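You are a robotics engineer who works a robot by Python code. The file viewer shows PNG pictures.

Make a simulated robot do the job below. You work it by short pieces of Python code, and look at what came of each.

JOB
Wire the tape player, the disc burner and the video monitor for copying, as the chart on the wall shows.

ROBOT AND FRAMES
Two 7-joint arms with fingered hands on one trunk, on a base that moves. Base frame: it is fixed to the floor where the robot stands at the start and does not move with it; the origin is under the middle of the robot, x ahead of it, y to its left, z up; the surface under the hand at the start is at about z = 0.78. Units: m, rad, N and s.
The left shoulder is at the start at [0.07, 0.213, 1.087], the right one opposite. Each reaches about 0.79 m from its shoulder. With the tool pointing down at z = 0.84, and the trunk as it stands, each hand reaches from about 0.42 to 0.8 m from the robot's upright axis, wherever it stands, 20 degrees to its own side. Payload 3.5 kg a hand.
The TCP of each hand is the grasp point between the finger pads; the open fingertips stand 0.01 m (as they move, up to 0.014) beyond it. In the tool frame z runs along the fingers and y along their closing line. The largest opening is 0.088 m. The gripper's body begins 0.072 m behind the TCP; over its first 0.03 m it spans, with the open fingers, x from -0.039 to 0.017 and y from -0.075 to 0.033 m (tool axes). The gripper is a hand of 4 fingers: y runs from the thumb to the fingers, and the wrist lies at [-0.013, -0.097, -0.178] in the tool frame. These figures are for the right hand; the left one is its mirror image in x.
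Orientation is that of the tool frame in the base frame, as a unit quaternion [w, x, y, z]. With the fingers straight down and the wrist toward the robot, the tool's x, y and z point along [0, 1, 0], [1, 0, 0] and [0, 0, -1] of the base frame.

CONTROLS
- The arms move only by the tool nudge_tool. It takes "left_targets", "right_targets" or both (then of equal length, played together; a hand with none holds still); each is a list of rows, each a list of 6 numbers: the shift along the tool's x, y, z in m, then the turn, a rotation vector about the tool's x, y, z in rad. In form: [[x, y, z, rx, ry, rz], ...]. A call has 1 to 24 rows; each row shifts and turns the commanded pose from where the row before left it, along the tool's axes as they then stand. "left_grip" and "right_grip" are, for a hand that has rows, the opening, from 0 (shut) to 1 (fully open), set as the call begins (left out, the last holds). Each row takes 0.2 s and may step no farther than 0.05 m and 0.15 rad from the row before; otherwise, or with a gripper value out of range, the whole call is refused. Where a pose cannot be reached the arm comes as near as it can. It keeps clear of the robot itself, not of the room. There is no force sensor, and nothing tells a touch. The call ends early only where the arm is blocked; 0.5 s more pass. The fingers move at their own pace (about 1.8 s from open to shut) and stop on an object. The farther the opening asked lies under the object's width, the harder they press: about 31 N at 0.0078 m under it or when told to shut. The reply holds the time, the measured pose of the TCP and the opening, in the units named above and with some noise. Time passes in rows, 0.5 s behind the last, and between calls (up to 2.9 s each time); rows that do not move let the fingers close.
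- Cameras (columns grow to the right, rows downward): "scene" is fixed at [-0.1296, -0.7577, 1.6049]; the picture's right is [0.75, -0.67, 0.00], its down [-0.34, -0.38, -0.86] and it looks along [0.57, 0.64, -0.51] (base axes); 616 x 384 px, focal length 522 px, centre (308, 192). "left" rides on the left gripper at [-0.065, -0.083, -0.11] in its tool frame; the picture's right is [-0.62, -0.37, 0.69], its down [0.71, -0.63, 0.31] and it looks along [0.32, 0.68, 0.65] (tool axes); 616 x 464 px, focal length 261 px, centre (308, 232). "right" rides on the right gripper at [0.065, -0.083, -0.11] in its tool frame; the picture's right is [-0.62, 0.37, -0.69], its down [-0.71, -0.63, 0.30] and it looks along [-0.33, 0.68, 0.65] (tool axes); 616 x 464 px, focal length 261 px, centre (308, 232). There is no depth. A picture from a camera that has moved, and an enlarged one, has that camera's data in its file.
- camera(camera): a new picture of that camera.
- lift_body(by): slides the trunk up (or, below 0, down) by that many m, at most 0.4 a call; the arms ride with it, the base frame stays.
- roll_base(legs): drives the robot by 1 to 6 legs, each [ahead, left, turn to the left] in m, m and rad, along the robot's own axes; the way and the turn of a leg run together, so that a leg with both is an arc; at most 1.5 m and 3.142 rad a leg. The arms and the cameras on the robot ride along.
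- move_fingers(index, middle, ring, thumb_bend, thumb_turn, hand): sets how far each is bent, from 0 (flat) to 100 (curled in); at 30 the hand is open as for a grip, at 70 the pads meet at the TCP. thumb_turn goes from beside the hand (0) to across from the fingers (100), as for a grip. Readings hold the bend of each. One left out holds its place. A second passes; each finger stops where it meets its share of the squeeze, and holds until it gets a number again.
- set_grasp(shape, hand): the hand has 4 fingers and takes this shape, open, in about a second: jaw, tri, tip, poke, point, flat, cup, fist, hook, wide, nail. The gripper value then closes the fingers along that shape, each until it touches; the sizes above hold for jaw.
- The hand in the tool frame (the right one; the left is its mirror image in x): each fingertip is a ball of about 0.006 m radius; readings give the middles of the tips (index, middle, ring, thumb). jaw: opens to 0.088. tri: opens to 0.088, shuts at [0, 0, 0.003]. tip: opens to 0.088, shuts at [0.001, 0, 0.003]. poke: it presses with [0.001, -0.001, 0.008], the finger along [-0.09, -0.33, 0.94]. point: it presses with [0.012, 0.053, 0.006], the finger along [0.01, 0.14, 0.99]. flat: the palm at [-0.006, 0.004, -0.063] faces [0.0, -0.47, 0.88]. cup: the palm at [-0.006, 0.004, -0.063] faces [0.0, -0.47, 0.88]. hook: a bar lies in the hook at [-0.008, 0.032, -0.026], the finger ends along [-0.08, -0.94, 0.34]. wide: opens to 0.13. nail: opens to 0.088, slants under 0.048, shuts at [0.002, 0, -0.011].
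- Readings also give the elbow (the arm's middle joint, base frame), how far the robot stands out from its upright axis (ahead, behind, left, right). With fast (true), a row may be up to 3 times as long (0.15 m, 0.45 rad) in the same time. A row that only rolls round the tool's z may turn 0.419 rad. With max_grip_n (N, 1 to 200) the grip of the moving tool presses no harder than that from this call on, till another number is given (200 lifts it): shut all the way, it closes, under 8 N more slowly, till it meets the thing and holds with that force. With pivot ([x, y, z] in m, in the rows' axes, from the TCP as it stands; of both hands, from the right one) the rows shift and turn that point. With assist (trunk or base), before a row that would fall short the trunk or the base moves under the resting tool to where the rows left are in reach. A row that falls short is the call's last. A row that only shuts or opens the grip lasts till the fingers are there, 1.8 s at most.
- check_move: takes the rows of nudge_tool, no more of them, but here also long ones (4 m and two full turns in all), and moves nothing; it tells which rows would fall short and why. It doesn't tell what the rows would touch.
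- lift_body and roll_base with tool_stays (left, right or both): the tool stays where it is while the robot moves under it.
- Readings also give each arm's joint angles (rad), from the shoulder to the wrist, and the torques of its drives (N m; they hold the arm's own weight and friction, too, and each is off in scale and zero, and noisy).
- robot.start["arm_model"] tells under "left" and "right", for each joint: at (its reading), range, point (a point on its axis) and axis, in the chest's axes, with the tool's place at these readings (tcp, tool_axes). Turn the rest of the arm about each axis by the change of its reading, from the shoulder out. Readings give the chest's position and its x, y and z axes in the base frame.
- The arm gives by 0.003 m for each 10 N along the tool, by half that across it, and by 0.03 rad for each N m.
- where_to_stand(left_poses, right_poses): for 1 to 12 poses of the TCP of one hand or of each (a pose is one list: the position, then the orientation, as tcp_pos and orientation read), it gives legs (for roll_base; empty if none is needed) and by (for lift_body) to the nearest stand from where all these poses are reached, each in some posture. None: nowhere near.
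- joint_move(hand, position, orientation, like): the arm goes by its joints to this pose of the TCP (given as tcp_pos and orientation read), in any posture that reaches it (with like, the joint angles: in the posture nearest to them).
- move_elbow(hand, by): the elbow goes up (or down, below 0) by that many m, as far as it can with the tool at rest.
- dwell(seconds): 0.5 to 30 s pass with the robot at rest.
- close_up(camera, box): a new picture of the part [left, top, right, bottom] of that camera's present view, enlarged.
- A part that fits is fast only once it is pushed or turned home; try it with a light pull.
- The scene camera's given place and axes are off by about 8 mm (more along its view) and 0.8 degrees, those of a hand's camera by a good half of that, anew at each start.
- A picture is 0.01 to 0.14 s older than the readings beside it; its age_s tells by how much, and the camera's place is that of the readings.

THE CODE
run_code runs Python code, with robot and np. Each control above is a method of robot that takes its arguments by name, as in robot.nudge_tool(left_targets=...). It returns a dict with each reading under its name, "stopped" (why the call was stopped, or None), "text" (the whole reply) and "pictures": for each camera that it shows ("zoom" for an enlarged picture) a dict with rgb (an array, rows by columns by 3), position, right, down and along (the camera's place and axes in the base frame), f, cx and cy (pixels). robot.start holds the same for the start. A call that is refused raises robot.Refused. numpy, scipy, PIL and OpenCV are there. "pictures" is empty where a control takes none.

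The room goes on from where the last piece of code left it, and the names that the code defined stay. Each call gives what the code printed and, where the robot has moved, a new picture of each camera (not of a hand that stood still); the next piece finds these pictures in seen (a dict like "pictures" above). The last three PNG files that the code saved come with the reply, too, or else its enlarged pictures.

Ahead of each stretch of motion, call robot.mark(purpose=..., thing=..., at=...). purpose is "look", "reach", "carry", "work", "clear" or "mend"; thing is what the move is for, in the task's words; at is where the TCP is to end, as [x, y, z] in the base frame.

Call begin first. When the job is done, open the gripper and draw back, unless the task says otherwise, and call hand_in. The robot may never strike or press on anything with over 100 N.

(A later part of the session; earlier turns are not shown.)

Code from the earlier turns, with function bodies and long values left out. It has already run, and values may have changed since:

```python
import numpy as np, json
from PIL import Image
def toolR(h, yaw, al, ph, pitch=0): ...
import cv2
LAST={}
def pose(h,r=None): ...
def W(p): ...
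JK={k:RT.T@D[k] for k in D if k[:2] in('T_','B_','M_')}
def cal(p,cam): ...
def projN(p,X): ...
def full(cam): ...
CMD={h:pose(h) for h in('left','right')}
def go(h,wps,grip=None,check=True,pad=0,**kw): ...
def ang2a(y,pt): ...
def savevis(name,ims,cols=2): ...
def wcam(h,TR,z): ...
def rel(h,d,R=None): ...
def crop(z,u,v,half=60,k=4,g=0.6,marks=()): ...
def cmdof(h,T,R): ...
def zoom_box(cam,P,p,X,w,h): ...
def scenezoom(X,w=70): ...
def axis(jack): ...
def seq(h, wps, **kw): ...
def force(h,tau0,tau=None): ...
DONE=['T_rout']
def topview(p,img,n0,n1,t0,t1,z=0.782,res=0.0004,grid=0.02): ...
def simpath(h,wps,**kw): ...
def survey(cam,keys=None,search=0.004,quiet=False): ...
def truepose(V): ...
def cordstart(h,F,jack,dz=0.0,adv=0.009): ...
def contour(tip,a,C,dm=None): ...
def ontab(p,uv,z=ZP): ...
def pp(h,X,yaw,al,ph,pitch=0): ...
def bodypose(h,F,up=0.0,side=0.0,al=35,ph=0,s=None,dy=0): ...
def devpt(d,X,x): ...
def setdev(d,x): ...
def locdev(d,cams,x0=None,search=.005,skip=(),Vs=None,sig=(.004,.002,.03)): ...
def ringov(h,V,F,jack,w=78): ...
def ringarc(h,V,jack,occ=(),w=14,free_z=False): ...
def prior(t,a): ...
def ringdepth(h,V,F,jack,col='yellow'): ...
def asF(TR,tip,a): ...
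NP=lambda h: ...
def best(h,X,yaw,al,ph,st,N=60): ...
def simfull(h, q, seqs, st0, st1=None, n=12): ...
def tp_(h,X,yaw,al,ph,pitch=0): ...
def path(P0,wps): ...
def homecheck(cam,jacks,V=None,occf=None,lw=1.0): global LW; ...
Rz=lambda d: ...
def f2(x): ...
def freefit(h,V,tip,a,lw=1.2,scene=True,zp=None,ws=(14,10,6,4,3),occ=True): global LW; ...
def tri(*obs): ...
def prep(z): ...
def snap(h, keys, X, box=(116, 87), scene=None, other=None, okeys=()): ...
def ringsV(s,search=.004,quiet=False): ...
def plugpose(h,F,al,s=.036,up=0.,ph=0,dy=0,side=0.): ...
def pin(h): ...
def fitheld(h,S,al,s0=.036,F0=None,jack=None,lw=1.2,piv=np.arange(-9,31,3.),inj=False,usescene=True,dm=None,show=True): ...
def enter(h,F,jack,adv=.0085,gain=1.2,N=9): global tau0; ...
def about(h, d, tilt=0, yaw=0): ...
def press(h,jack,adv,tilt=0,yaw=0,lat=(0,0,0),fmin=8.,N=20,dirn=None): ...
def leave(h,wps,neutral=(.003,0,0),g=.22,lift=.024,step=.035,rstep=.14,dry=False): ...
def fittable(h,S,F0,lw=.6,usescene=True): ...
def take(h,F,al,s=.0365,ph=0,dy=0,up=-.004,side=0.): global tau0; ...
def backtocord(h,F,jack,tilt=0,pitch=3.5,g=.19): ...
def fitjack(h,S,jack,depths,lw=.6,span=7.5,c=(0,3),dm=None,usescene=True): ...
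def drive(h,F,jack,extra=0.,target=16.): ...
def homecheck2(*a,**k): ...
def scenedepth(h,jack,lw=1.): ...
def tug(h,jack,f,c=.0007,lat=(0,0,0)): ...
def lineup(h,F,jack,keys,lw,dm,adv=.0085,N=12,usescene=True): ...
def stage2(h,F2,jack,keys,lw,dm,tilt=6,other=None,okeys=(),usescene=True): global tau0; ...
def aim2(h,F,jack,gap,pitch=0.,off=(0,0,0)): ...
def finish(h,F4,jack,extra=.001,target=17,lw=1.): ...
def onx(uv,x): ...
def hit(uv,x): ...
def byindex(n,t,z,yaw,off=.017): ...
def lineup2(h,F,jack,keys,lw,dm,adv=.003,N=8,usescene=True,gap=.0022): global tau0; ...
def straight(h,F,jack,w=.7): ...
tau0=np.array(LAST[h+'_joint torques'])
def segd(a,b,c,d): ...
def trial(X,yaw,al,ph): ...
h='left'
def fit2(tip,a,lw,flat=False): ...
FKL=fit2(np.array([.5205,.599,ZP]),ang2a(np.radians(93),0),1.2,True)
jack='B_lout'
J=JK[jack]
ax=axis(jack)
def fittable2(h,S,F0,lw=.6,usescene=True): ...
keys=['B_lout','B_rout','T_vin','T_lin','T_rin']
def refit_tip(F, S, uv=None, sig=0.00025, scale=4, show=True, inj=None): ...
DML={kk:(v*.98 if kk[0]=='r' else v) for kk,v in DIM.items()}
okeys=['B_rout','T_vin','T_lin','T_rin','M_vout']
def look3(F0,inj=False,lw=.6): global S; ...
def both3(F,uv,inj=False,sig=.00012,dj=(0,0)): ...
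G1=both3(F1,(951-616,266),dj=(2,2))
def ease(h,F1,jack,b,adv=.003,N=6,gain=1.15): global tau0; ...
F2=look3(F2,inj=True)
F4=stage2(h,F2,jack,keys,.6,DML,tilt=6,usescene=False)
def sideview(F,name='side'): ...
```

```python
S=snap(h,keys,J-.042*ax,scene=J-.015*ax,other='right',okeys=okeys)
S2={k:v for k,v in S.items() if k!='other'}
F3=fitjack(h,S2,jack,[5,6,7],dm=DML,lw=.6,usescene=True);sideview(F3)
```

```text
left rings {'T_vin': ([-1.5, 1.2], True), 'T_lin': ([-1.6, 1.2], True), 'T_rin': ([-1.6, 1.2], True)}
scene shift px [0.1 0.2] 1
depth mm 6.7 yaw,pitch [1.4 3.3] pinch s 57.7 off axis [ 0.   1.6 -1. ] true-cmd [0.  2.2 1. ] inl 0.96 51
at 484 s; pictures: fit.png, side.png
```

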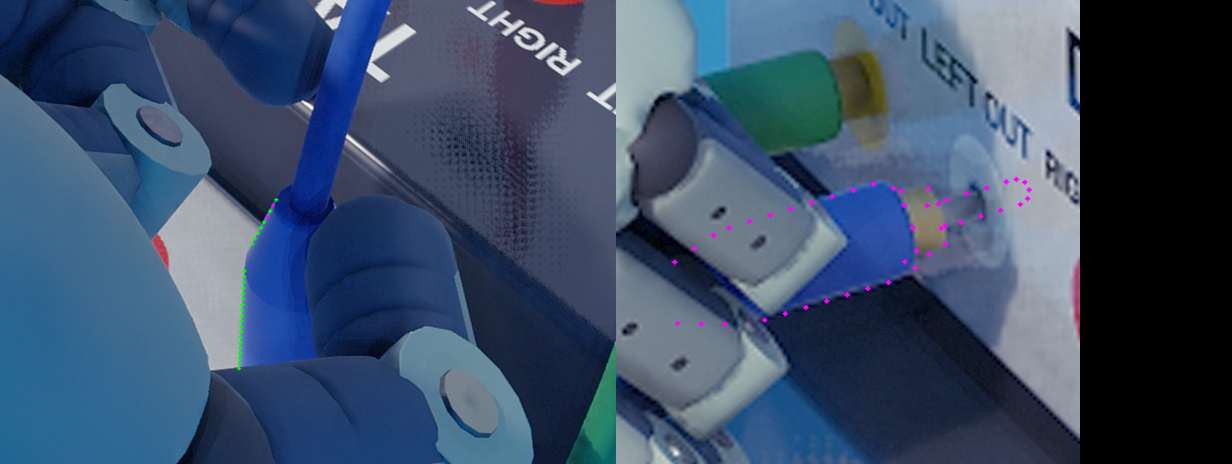

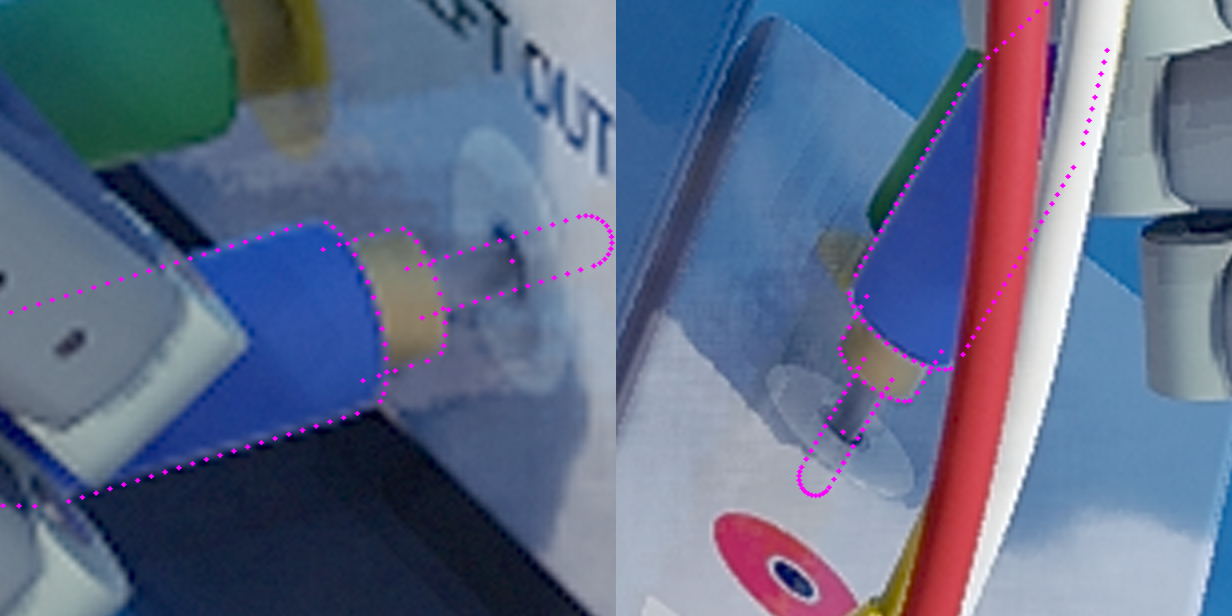

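```python
tau0=np.array(LAST[h+'_joint torques']);cordstart(h,F3,jack,dz=-.0004,adv=.0125-F3['depth']+.0005)
S=snap(h,keys,J-.036*ax,scene=J-.012*ax);F4=fitjack(h,S,jack,[6,7,8,9,10],span=6,c=(0,0),dm=DML,lw=.6);F5=straight(h,F4,jack,.6);sideview(F4)
```

```text
5 rows; off mm [-1.3  1.5  1.1] mrad [ 2.9 -3.8  3.6] stopped None tau [15.84, -0.59, 1.49, -5.2, -0.42, 0.29, 0.04] tips [-0.0034  0.0036 -0.0098] [-0.002  -0.0086 -0.0104]
lat [-0.      0.0013  0.003 ]
4 rows; off mm [-3.1  1.9  1.5] mrad [ 3.4 -1.6  2.1] stopped None tau [17.24, -0.3, 1.76, -7.32, -0.55, 1.47, -0.13] tips [-0.0046  0.0029 -0.0106] [-0.0027 -0.0093 -0.0123]
force [7.6306 0.0508 0.2029]
left rings {'T_vin': ([-0.1, -0.3], True), 'T_lin': ([-0.2, -0.4], True), 'T_rin': ([-0.3, -0.4], True)}
scene shift px [0. 0.] 1
depth mm 8.1 yaw,pitch [-0.3 -1.2] pinch s 54.5 off axis [-0.  -1.2 -0.7] true-cmd [-3.   1.4  2. ] inl 0.97 39
pinch off jack axis [ 0.  -0.8  0.5]
at 486 s; pictures: scene, left, fit.png, side.png
```

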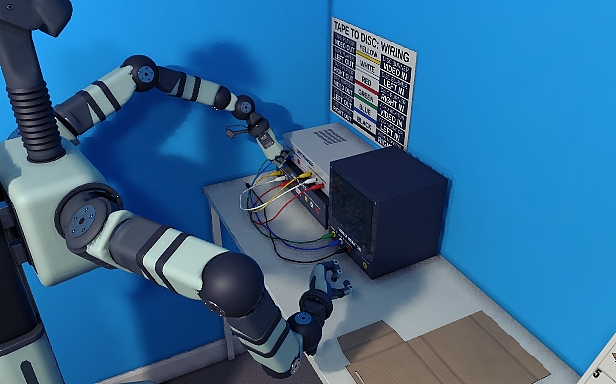

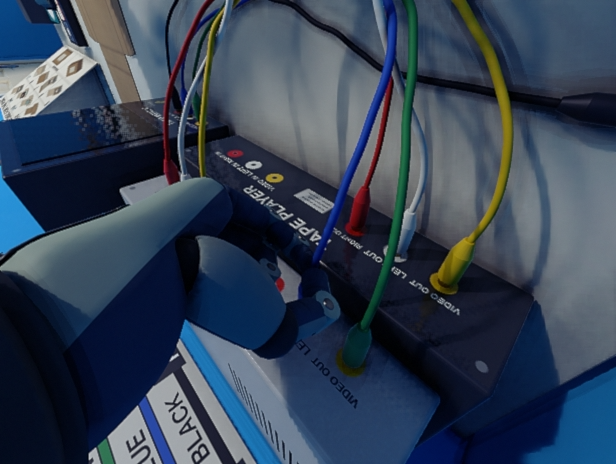

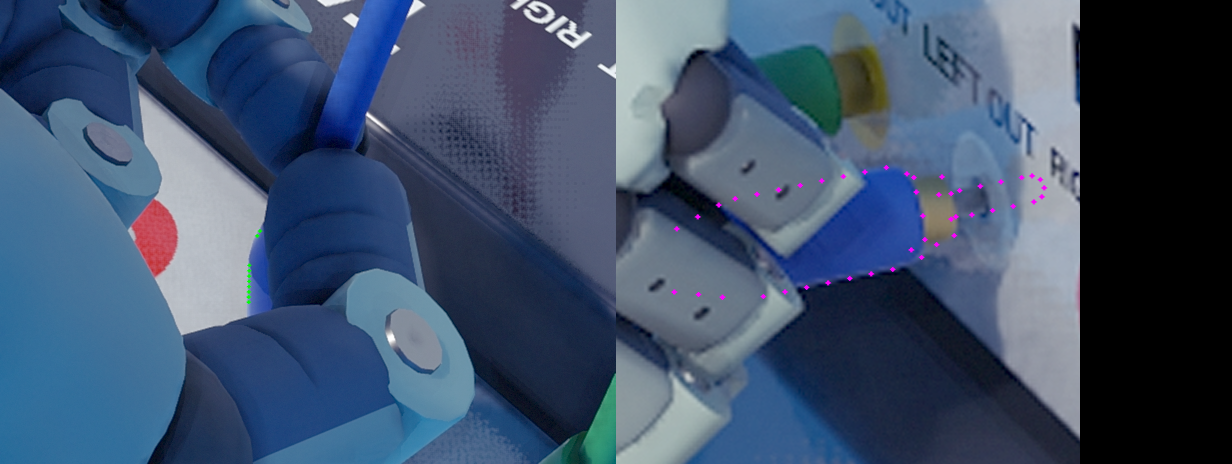

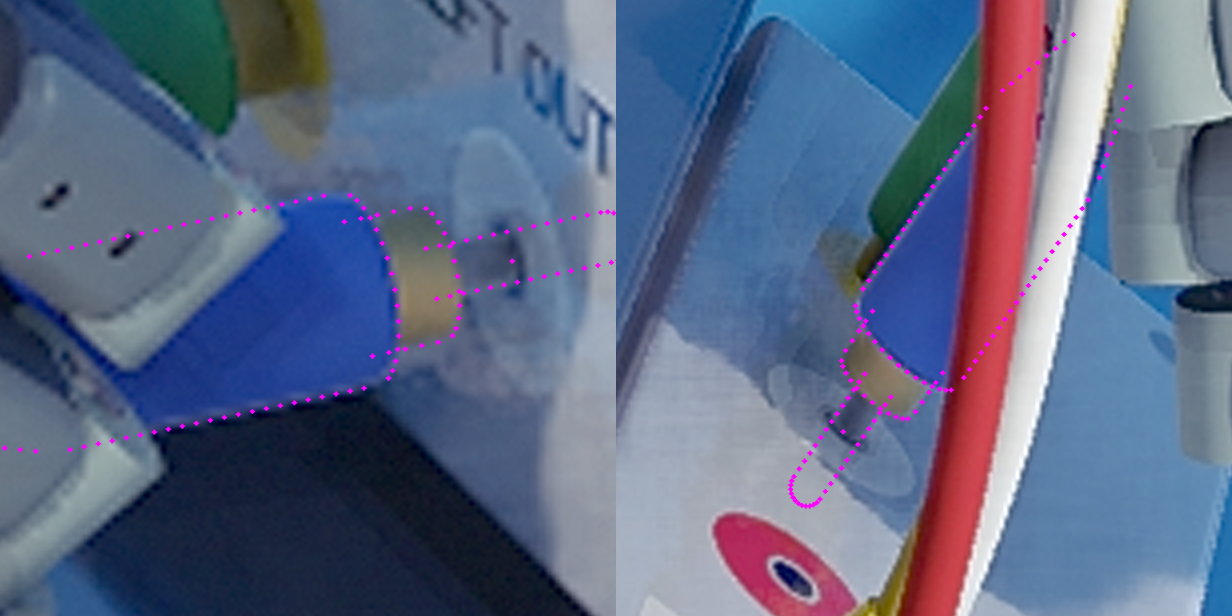

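```python
def depthfit(h,jack,lw=.6):
    S=snap(h,keys,J-.034*ax,scene=J-.012*ax);return fitjack(h,S,jack,[8,10,11,12,13,13.5],span=3,c=(0,0),dm=DML,lw=lw)
F5['depth']=.0077
f=drive(h,F5,jack,extra=.001,target=17)
F6=depthfit(h,jack);sideview(F6,'side0')
if 12.8<F6['depth']*1000<14.3:
    tug(h,jack,f-1.5,lat=(0,0,0));F7=depthfit(h,jack);sideview(F7)
```

```text
lat [-0.      0.0003 -0.0006] adv 0.0126
5 rows; off mm [-7.6  1.   0.3] mrad [ 3.4 -1.6  2.1] stopped None tau [19.26, -1.45, 2.31, -9.48, -0.6, 2.95, -0.34] tips [-0.0046  0.0029 -0.0106] [-0.0024 -0.0093 -0.0129]
force [16.1979  0.0308 -0.3879]
left rings {'T_vin': ([0.3, -0.8], True), 'T_lin': ([0.4, -0.8], True), 'T_rin': ([0.5, -0.8], True)}
scene shift px [0.3 0. ] 1
depth mm 13.6 yaw,pitch [0.5 0.2] pinch s 52.4 off axis [ 0.  -0.9 -1.7] true-cmd [-8.   0.7  0.3] inl 1.0 25
3 rows; off mm [2.2 0.  1.8] mrad [ 4.1 -7.7  0.9] stopped None tau [15.97, -0.1, 1.02, -3.97, -0.26, -0.33, 0.12] tips [-0.0044  0.0025 -0.0097] [-0.0037 -0.009  -0.0118]
pull [-2.8115  0.3042  0.5304]
left rings {'T_vin': ([1.6, 0.5], True), 'T_lin': ([1.7, 0.4], True), 'T_rin': ([1.9, 0.4], True)}
scene shift px [0.3 0. ] 1
depth mm 13.5 yaw,pitch [ 0.4 -0. ] pinch s 58.0 off axis [ 0.  -1.1 -0.3] true-cmd [1.9 0.8 1.7] inl 0.97 36
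at 489 s; pictures: scene, side0.png, fit.png, side.png
```

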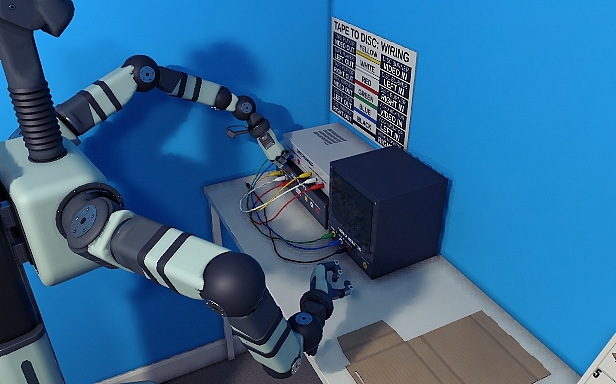

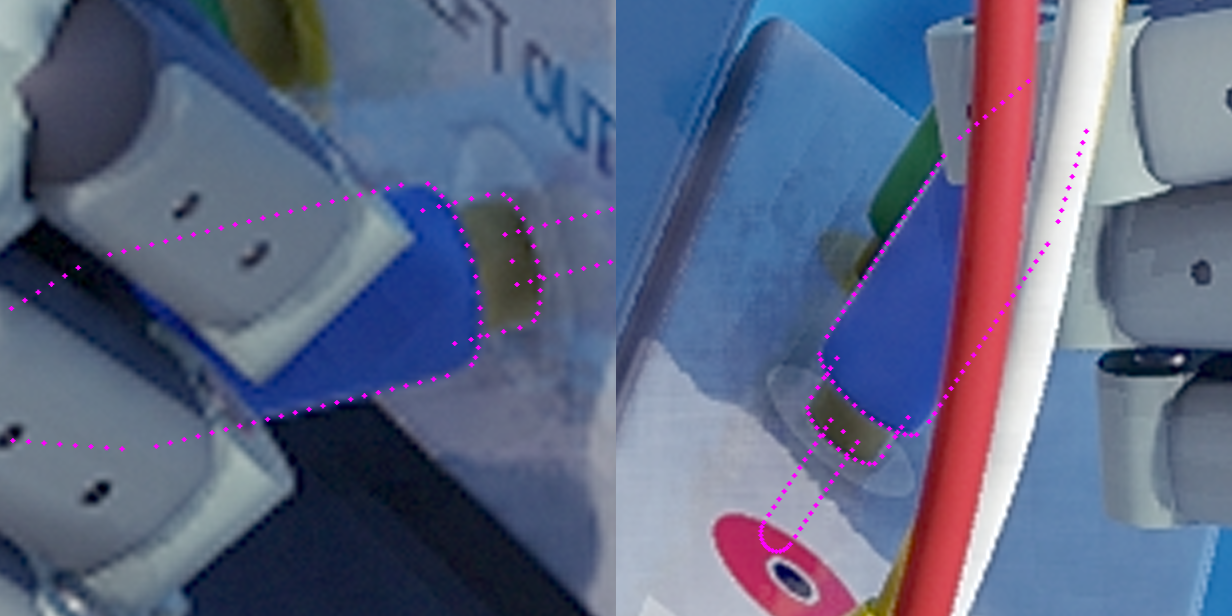

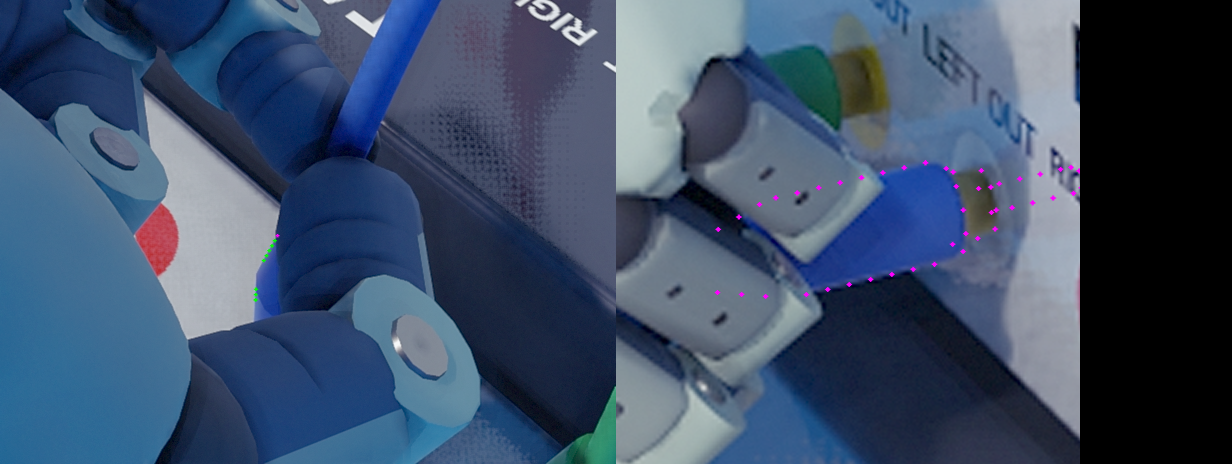

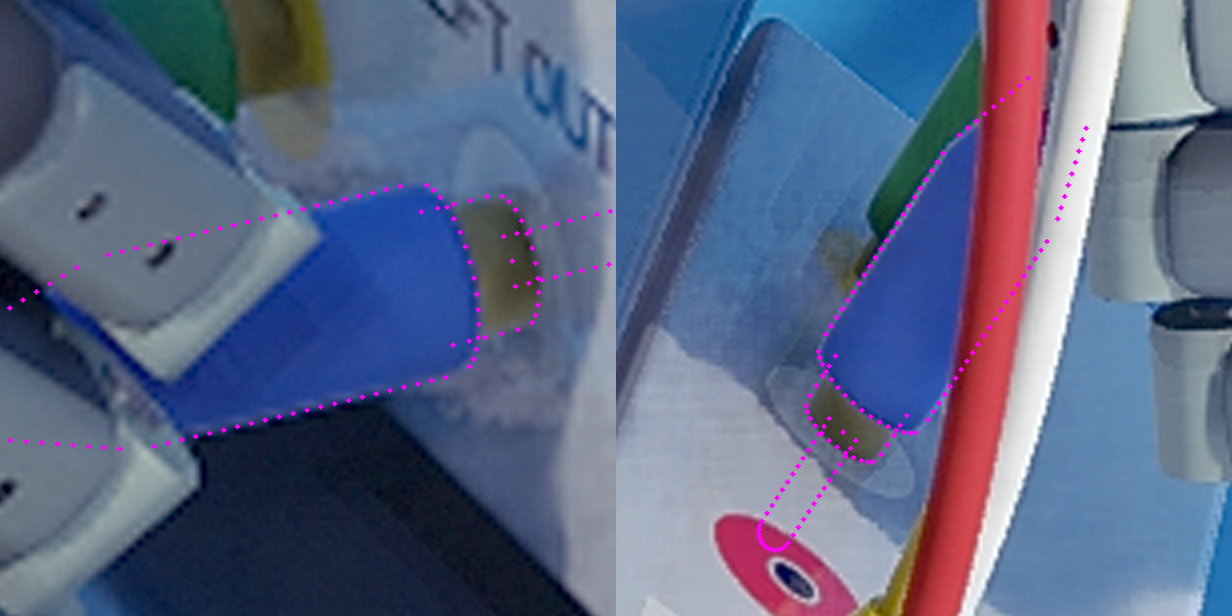

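```python
DONE.append('B_lout') if isinstance(DONE,list) else DONE.add('B_lout')
wps=[pp(h,[.555,.505,.925],22,40,17),pp(h,[.485,.53,.90],64,38,6)]
res=simpath(h,[rel(h,-CMD[h][1][:,2]*.02)]+wps)
robot.mark(purpose='reach',thing='black cable, free plug',at=W(FKL['tip']-.0365*FKL['a']))
r=leave(h,wps,neutral=(.002,0,0),g=.21,lift=.02)
PL=full('left');Image.fromarray(cv2.resize((255*(PL['rgb']/255.)**.65).astype('u1'),None,fx=2,fy=2,interpolation=cv2.INTER_CUBIC)).save('l.png')
zS=scenezoom(np.array([.53,.44,.81]),130);Image.fromarray(cv2.resize((255*(zS['rgb']/255.)**.65).astype('u1'),None,fx=2,fy=2,interpolation=cv2.INTER_CUBIC)).save('z1.png')
z3=scenezoom(np.array([.53,.30,.80]),200);Image.fromarray(topview(cal(z3,'scene'),z3['rgb'],.38,.66,.10,.62,z=.783,res=.0005)).save('top.png')
```

```text
max t {'elb': np.float64(0.534), 'j5': np.float64(0.549), 'wr': np.float64(0.532), 'j7': np.float64(0.514), 'cam': np.float64(0.557), 'tcp': np.float64(0.538)} min cam z 0.947 err 0.0 q end [ 2.38  0.08  0.32  1.9   0.39  0.3  -0.91]
every row is in reach
12 rows [[-1.1  2.   1. ]
 [ 6.7 -3.6 -0.1]] None [2.379, 0.096, 0.349, 1.902, 0.422, 0.314, -0.92]
at 492 s; pictures: scene, left, l.png, z1.png, top.png
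```

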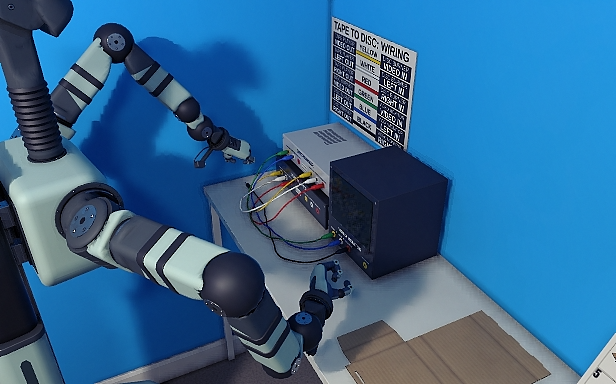

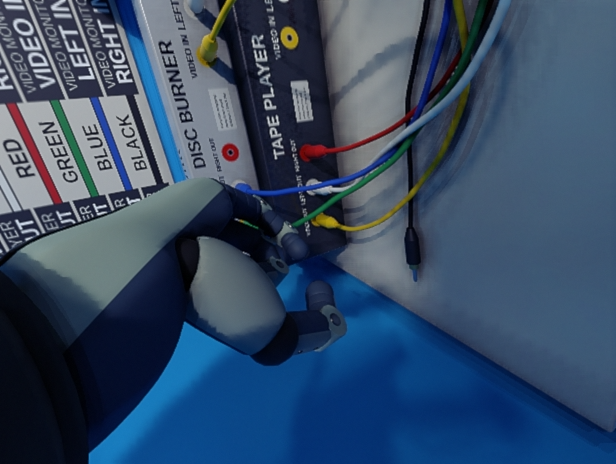

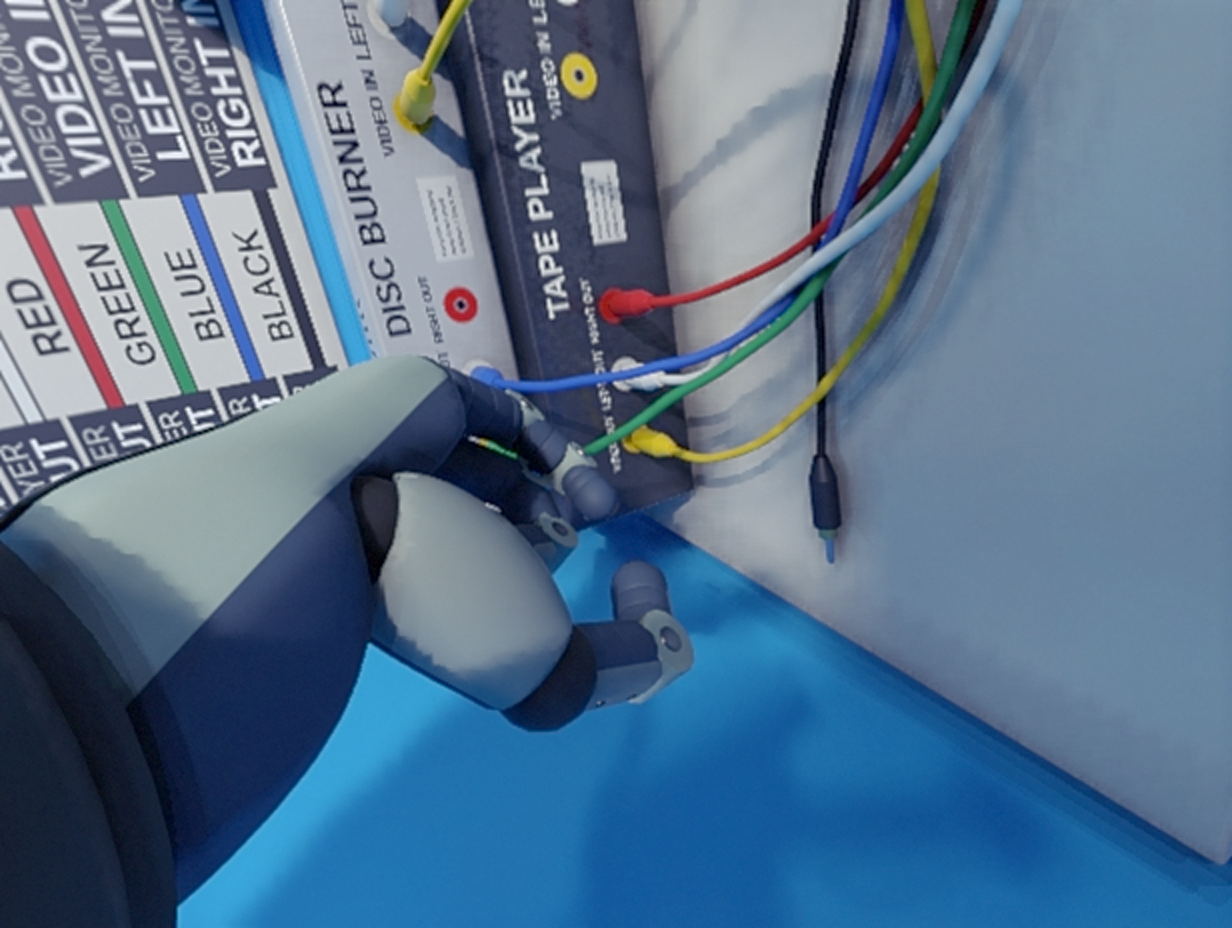

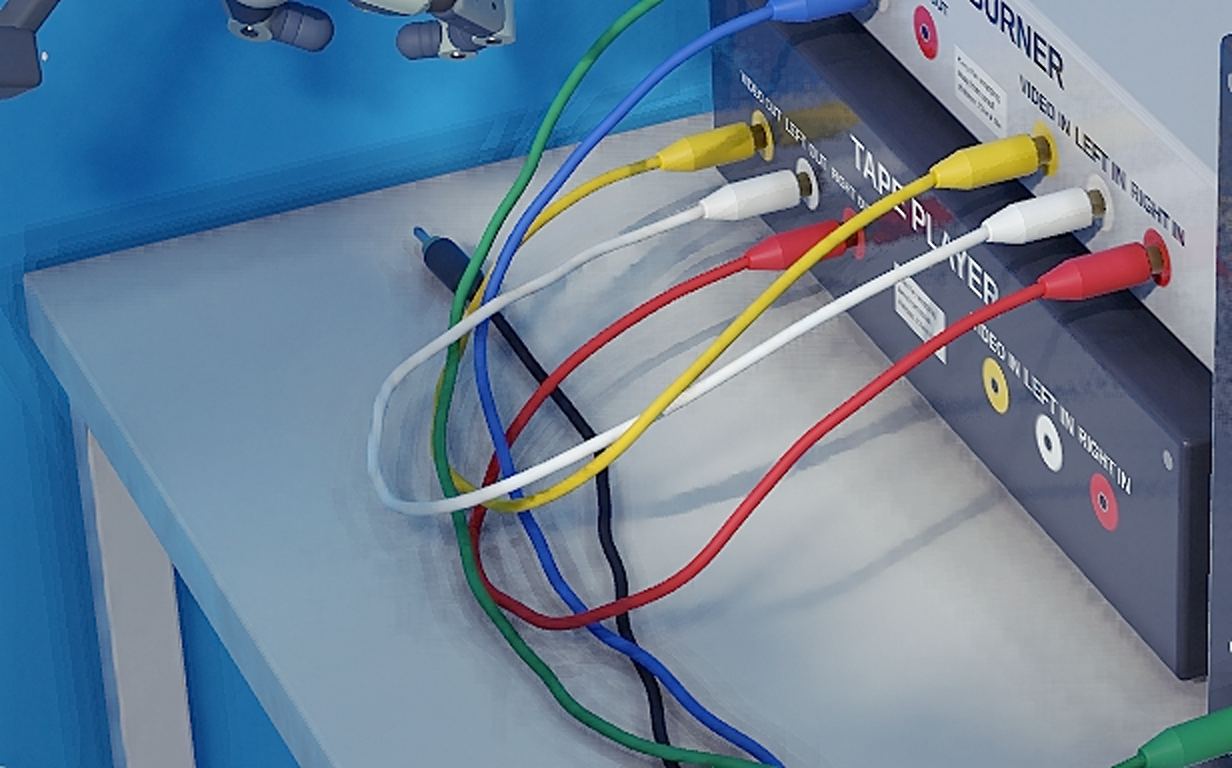

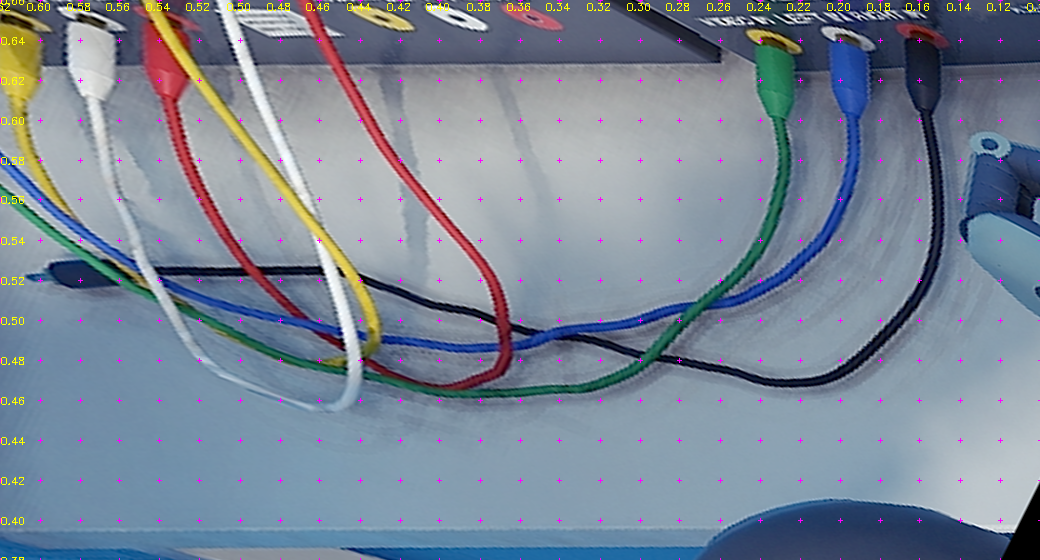

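```python
jack='B_rout';J=JK[jack];ax=axis(jack);yj=np.degrees(np.arctan2(ax[1],ax[0]));keys=['B_rout','T_vin','T_lin','T_rin'];okeys=['T_vin','T_lin','T_rin','M_vout']
FKL=fit2(FKL['tip'],FKL['a'],1.2,True)
T,R=bodypose(h,FKL,up=.014,al=40,s=.0365,ph=-1,dy=4)
wps=[pp(h,[.492,.572,.835],92,40,1),cmdof(h,T,R)]
res=simpath(h,wps)
robot.mark(purpose='reach',thing='black cable, free plug',at=W(T))
r=go(h,wps,grip=.21,step=.03,rstep=.14)
X=FKL['tip']-.03*FKL['a'];S=snap(h,keys,X,scene=X);F=fittable(h,S,FKL,lw=1.2,usescene=False)
zS=scenezoom(np.array([.53,.53,.82]),80);Image.fromarray(cv2.resize((255*(zS['rgb']/255.)**.65).astype('u1'),None,fx=2,fy=2,interpolation=cv2.INTER_CUBIC)).save('z1.png')
```

```text
[0.5198 0.6007 0.7856] [94.8 -0. ] 0.6864406779661016
max t {'elb': np.float64(0.521), 'j5': np.float64(0.473), 'wr': np.float64(0.49), 'j7': np.float64(0.51), 'cam': np.float64(0.471), 'tcp': np.float64(0.581)} min cam z 0.833 err 0.0 q end [ 1.89 -0.14  0.35  1.34  0.9   0.22 -0.33]
every row is in reach
7 rows; off mm [-1.1  0.5  2.1] mrad [ 0.1 -8.  -2.1] stopped None | []
left no rings
plug [0.5189 0.5999 0.7858] yaw 94.5 inl 0.87 true-cmd [-1.   0.7  1.8]
at 494 s; pictures: scene, left, fit.png, z1.png
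```

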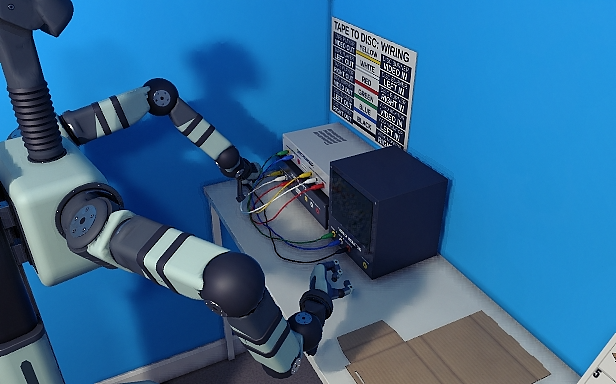

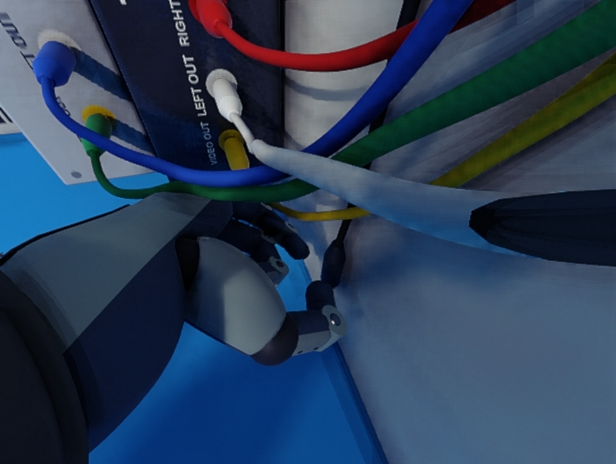

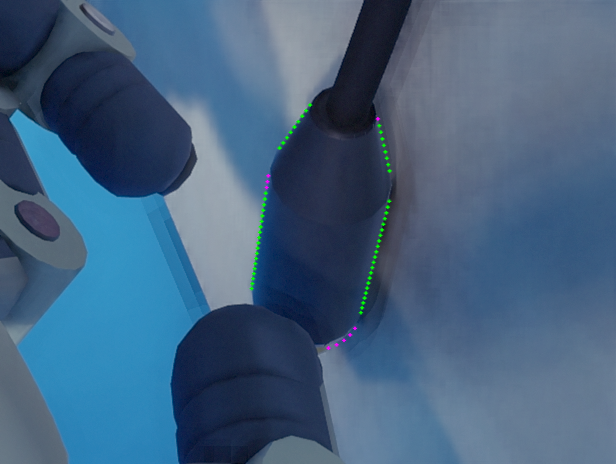

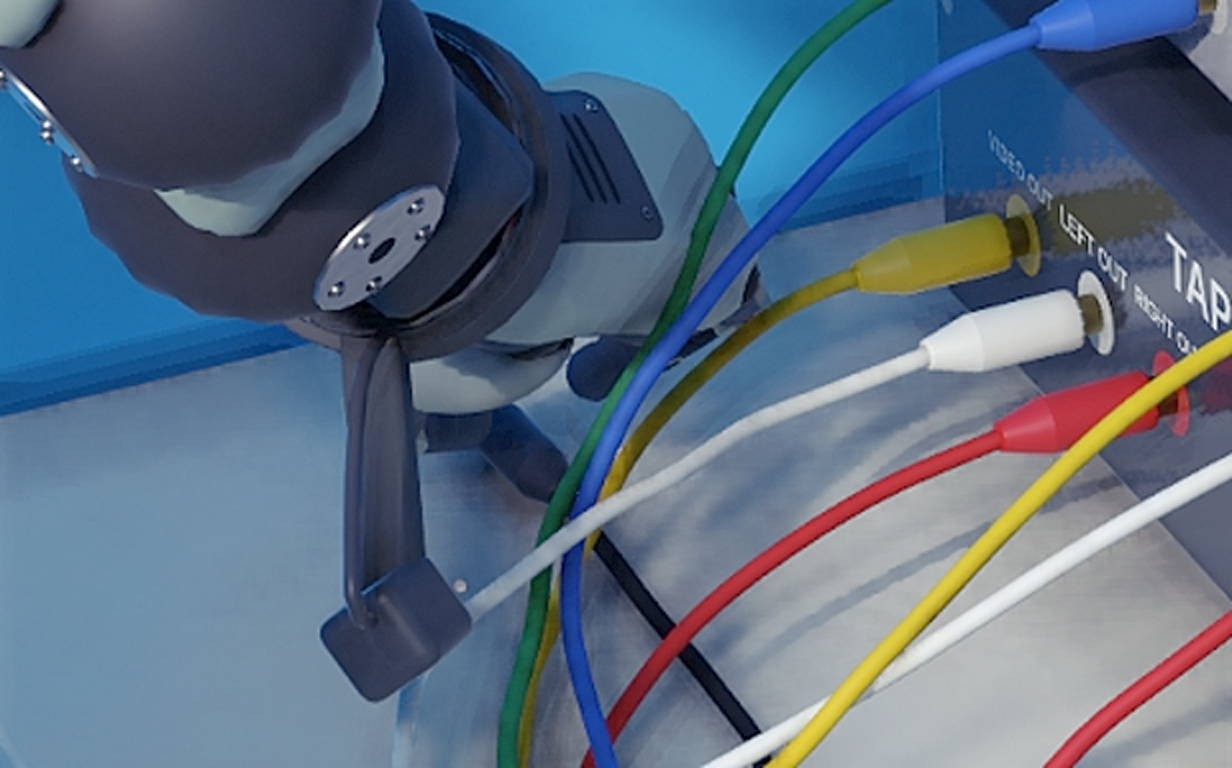

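```python
FK3=F;take(h,F,40,ph=-1,up=-.0033,s=.0362,dy=3)
```

```text
descend [  0.5  -1.2 -17.8]
3 rows; off mm [-0.   1.3  5.6] mrad [  4.3 -16.    7.2] stopped None | []
[[0.5383, 0.5664, 0.7866], [0.5073, 0.5626, 0.7881]] [-0.7676 -0.6853 -5.2185]
5 rows; off mm [1.7 1.7 5.8] mrad [  4.9 -18.6   6.2] stopped None tau [10.74, 0.04, 1.3, -0.89, -0.33, -0.77, 0.03] tips [-0.0034  0.0101 -0.0103] [-0.002  -0.0113 -0.0134]
[[0.5354, 0.5659, 0.7851], [0.5143, 0.562, 0.7877]] [-3.8588 -2.1043 -4.3683] 0.0111
at 497 s; pictures: scene, left, g.png
```

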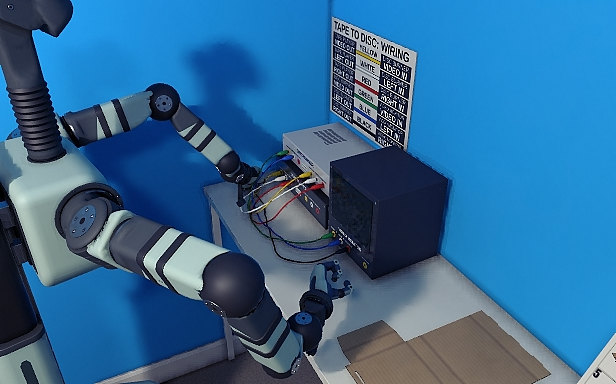

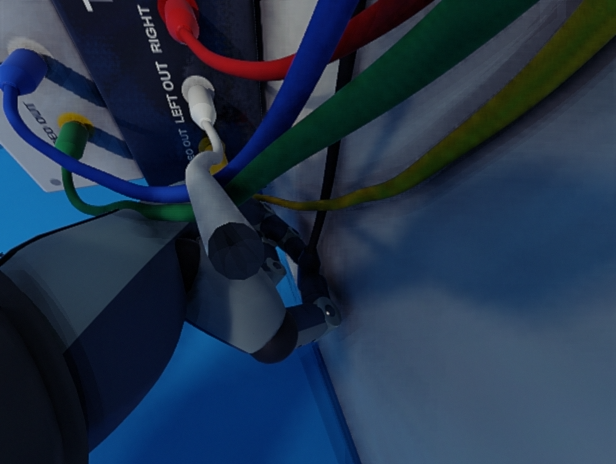

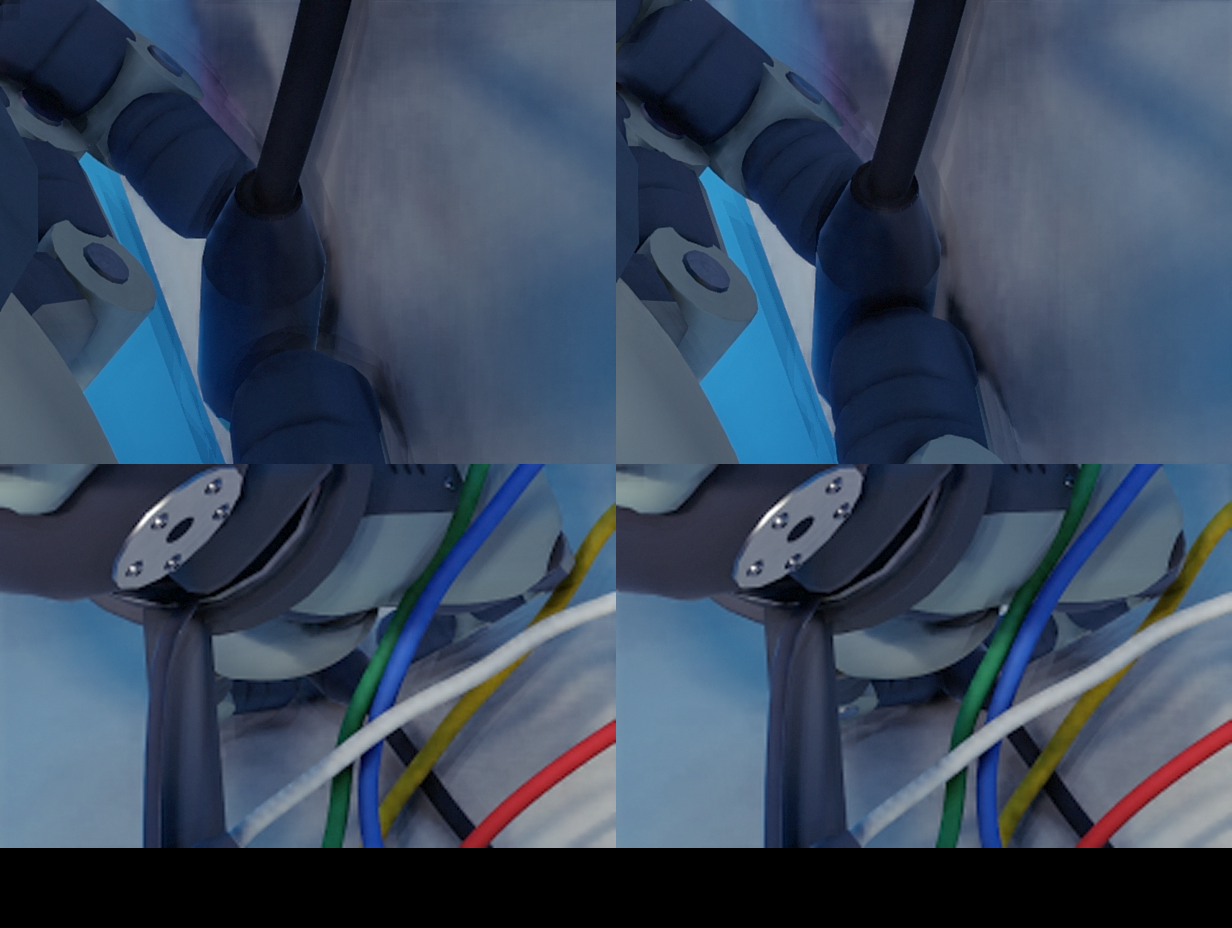

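```python
wend=pp(h,J-.051*ax,yj,40,22)
wps=[rel(h,[-.006,0,.011]),pp(h,[.475,.562,.803],102,40,0),pp(h,[.437,.535,.818],98,40,0),pp(h,[.44,.485,.858],62,40,6),pp(h,[.495,.458,.888],24,40,14)]
res=simpath(h,wps,step=.03,rstep=.14)
robot.mark(purpose='carry',thing='black cable to the burner RIGHT OUT',at=W(wend[0]))
r=go(h,wps,step=.03,rstep=.14,max_grip_n=4)
TR=pose(h);X=TR[0]+TR[1]@pin(h);S=snap(h,keys,X+.004*ang2a(np.radians(24),0));print(LAST['left_finger_gap'])
zS=scenezoom(np.array([.52,.40,.82]),150)
G=fitheld(h,S,40,s0=.0365,jack=jack,lw=1.2,dm=DML)
Image.fromarray(cv2.resize((255*(zS['rgb']/255.)**.65).astype('u1'),None,fx=2,fy=2,interpolation=cv2.INTER_CUBIC)).save('z1.png')
```

```text
max t {'elb': np.float64(0.541), 'j5': np.float64(0.491), 'wr': np.float64(0.474), 'j7': np.float64(0.487), 'cam': np.float64(0.478), 'tcp': np.float64(0.572)} min cam z 0.828 err 0.0 q end [ 2.32  0.16  0.35  1.84  0.03  0.15 -1.69]
every row is in reach
14 rows; off mm [-0.2  1.5  0.8] mrad [-0.4 -9.3 -2.1] stopped None | []
0.0086
left rings {'T_vin': ([-1.4, -0.4], True), 'T_lin': ([-1.5, -0.4], True), 'T_rin': ([-1.5, -0.5], True)}
own  jack-tip [117.2  -5.7   7.4] yaw,pitch [20.3 -2.9] alpha 42.3 s 36.5 off [-0.8  2.  -0.8] inl 0.56 52
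at 500 s; pictures: scene, left, fit.png, z1.png
```

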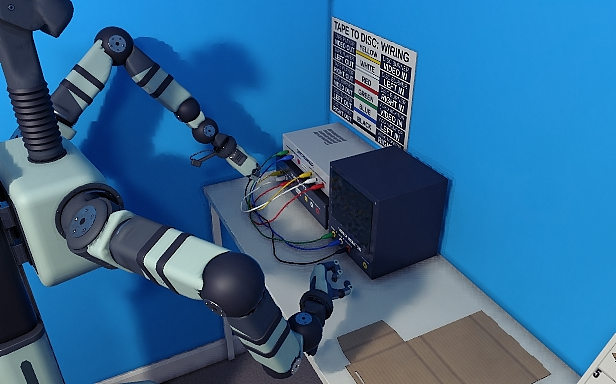

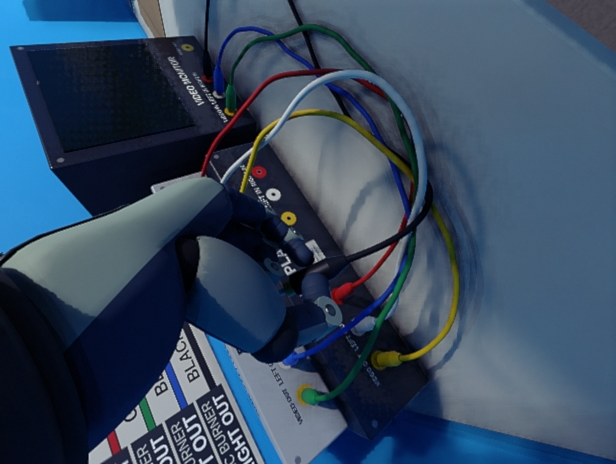

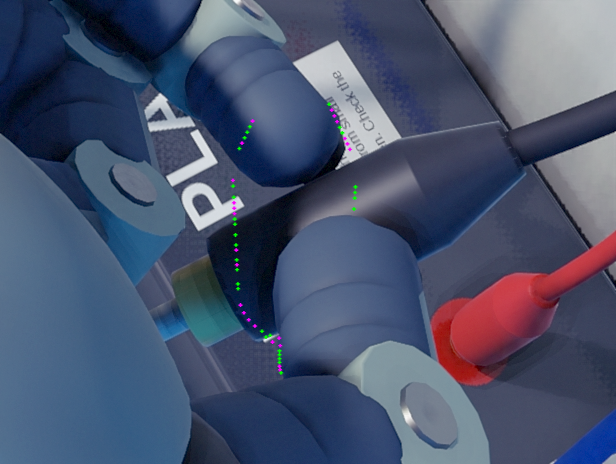

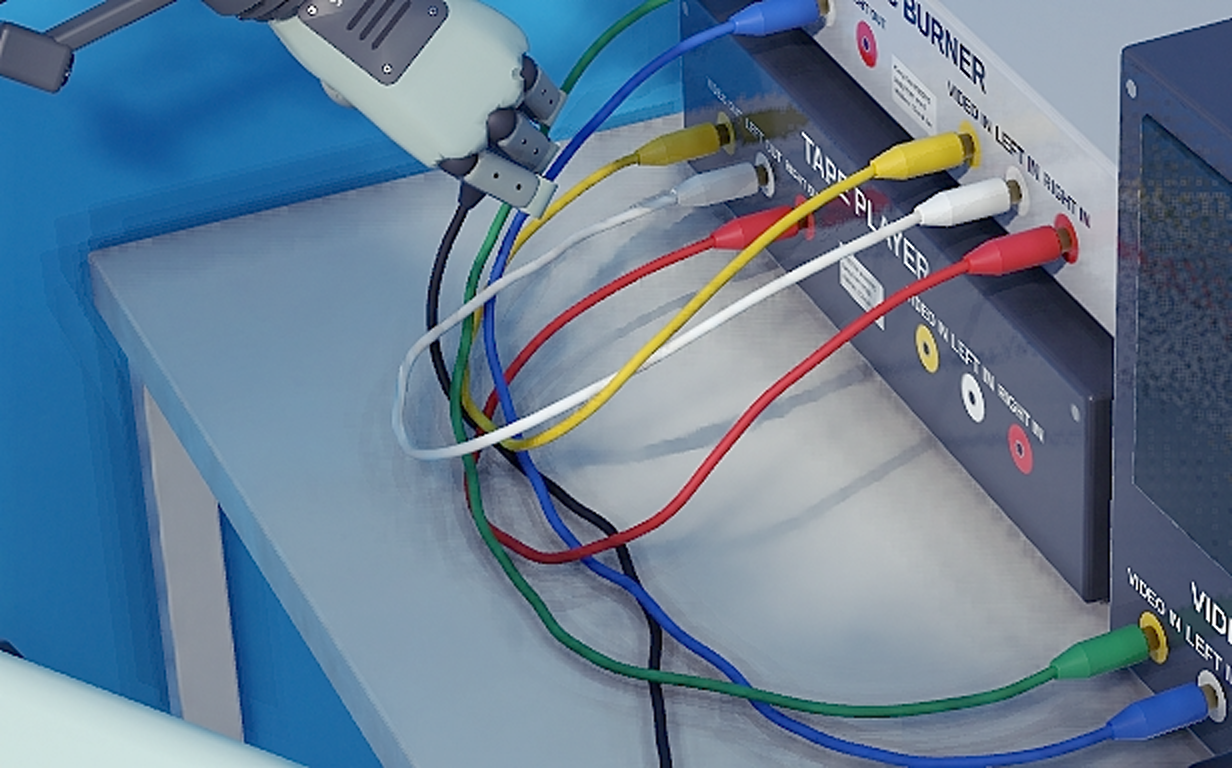

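```python
G=fitheld(h,S,40,s0=.0365,jack=jack,lw=1.2,dm=DML,piv=np.arange(45,75,3.))
HM=dict(itip=(-.002,.010,-.011,.006),iDIP=(-.002,.025,-.0145,.0065),iPIP=(-.002,.041,-.035,.0075),iMCP=(-.004,.027,-.066,.010),mPIP=(.009,.027,-.026,.0075),mDIP=(.008,0,-.027,.006),rPIP=(.021,.024,-.028,.008),rDIP=(.021,-.002,-.033,.007),rMCP=(.026,.025,-.066,.011),palm=(.026,.0,-.10,.013),tIP=(-.002,-.028,-.015,.007),tMCP=(-.004,-.034,-.045,.009),cuff=(.013,-.04,-.125,.036))
def clear(X,yaw,al,ph):
    R=toolR(h,yaw,al,ph);T=np.array(X)-R@pin(h);o={}
    def plugd(P,k):
        s=np.clip(P[0],JK[k][0]-.037,JK[k][0]);return np.linalg.norm(P-[s,JK[k][1],JK[k][2]])-.0061
    for nm,fn in dict(panel=lambda P:.646-P[0] if P[2]<.95 else 1,yel=lambda P:plugd(P,'B_vin'),blue=lambda P:plugd(P,'B_lout'),ledge=lambda P:np.hypot(max(.626-P[0],0),max(P[2]-.86,0))).items():
        d={k:fn(T+R@np.array(v[:3]))-v[3] for k,v in HM.items()};k=min(d,key=d.get);o[nm]=(k,round(float(d[k])*1000))
    return o
for al,ph in((35,22),(35,45),(25,45),(20,45),(35,55),(25,55),(45,55)):print(al,ph,clear(J-.030*ax,0,al,ph))
for al,ph in((55,45),(55,55),(65,50)):
    res=simpath(h,[pp(h,[.54,.46,.89],8,(40+al)/2,(14+ph)/2+5),pp(h,[.582,.464,.893],0,al,ph)])
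print(np.round(robot.start['arm_model']['left']['range'],2).tolist())
PR=full('right');V=survey('right',keys=okeys,quiet=True);TO=truepose(V);zo=zoom_box('right',PR,wcam('right',TO,PR),np.array([.54,.45,.86]),160,120)
Image.fromarray(cv2.resize((255*(zo['rgb']/255.)**.65).astype('u1'),None,fx=2,fy=2,interpolation=cv2.INTER_CUBIC)).save('r.png')
```

```text
left rings {'T_vin': ([-1.4, -0.4], True), 'T_lin': ([-1.5, -0.4], True), 'T_rin': ([-1.5, -0.5], True)}
own  jack-tip [126.5  -0.3 -16. ] yaw,pitch [ 6.9 40.5] alpha -2.9 s 34.3 off [ 0.3 -2.1 -0. ] inl 0.64 58
35 22 {'panel': ('rPIP', 13), 'yel': ('iPIP', 24), 'blue': ('tIP', 5), 'ledge': ('iDIP', 23)}
35 45 {'panel': ('rPIP', 13), 'yel': ('rMCP', 16), 'blue': ('tIP', 16), 'ledge': ('iDIP', 15)}
25 45 {'panel': ('rPIP', 8), 'yel': ('rMCP', 16), 'blue': ('tIP', 16), 'ledge': ('iDIP', 15)}
20 45 {'panel': ('rPIP', 6), 'yel': ('rMCP', 16), 'blue': ('tIP', 16), 'ledge': ('iDIP', 15)}
35 55 {'panel': ('rPIP', 13), 'yel': ('rMCP', 6), 'blue': ('tIP', 20), 'ledge': ('iDIP', 12)}
25 55 {'panel': ('rPIP', 8), 'yel': ('rMCP', 6), 'blue': ('tIP', 20), 'ledge': ('iDIP', 12)}
45 55 {'panel': ('rPIP', 18), 'yel': ('rMCP', 10), 'blue': ('tIP', 20), 'ledge': ('iDIP', 12)}
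max t {'elb': np.float64(0.538), 'j5': np.float64(0.487), 'wr': np.float64(0.471), 'j7': np.float64(0.461), 'cam': np.float64(0.519), 'tcp': np.float64(0.467)} min cam z 0.942 err 0.0 q end [ 2.2  -0.09  0.21  1.5  -0.03 -0.   -2.28]
every row is in reach
max t {'elb': np.float64(0.536), 'j5': np.float64(0.485), 'wr': np.float64(0.47), 'j7': np.float64(0.46), 'cam': np.float64(0.507), 'tcp': np.float64(0.467)} min cam z 0.943 err 0.0 q end [ 2.21 -0.21  0.19  1.49  0.09  0.   -2.27]
every row is in reach
max t {'elb': np.float64(0.537), 'j5': np.float64(0.486), 'wr': np.float64(0.471), 'j7': np.float64(0.461), 'cam': np.float64(0.529), 'tcp': np.float64(0.466)} min cam z 0.941 err 0.0 q end [ 2.2  -0.1   0.17  1.58 -0.11  0.17 -2.45]
every row is in reach
[[-1.15, 2.97], [-0.4, 2.57], [-2.57, 2.57], [0.03, 2.51], [-1.47, 1.47], [-2.01, 2.01], [-3.0, 3.0]]
at 500 s; pictures: scene, fit.png, r.png
```

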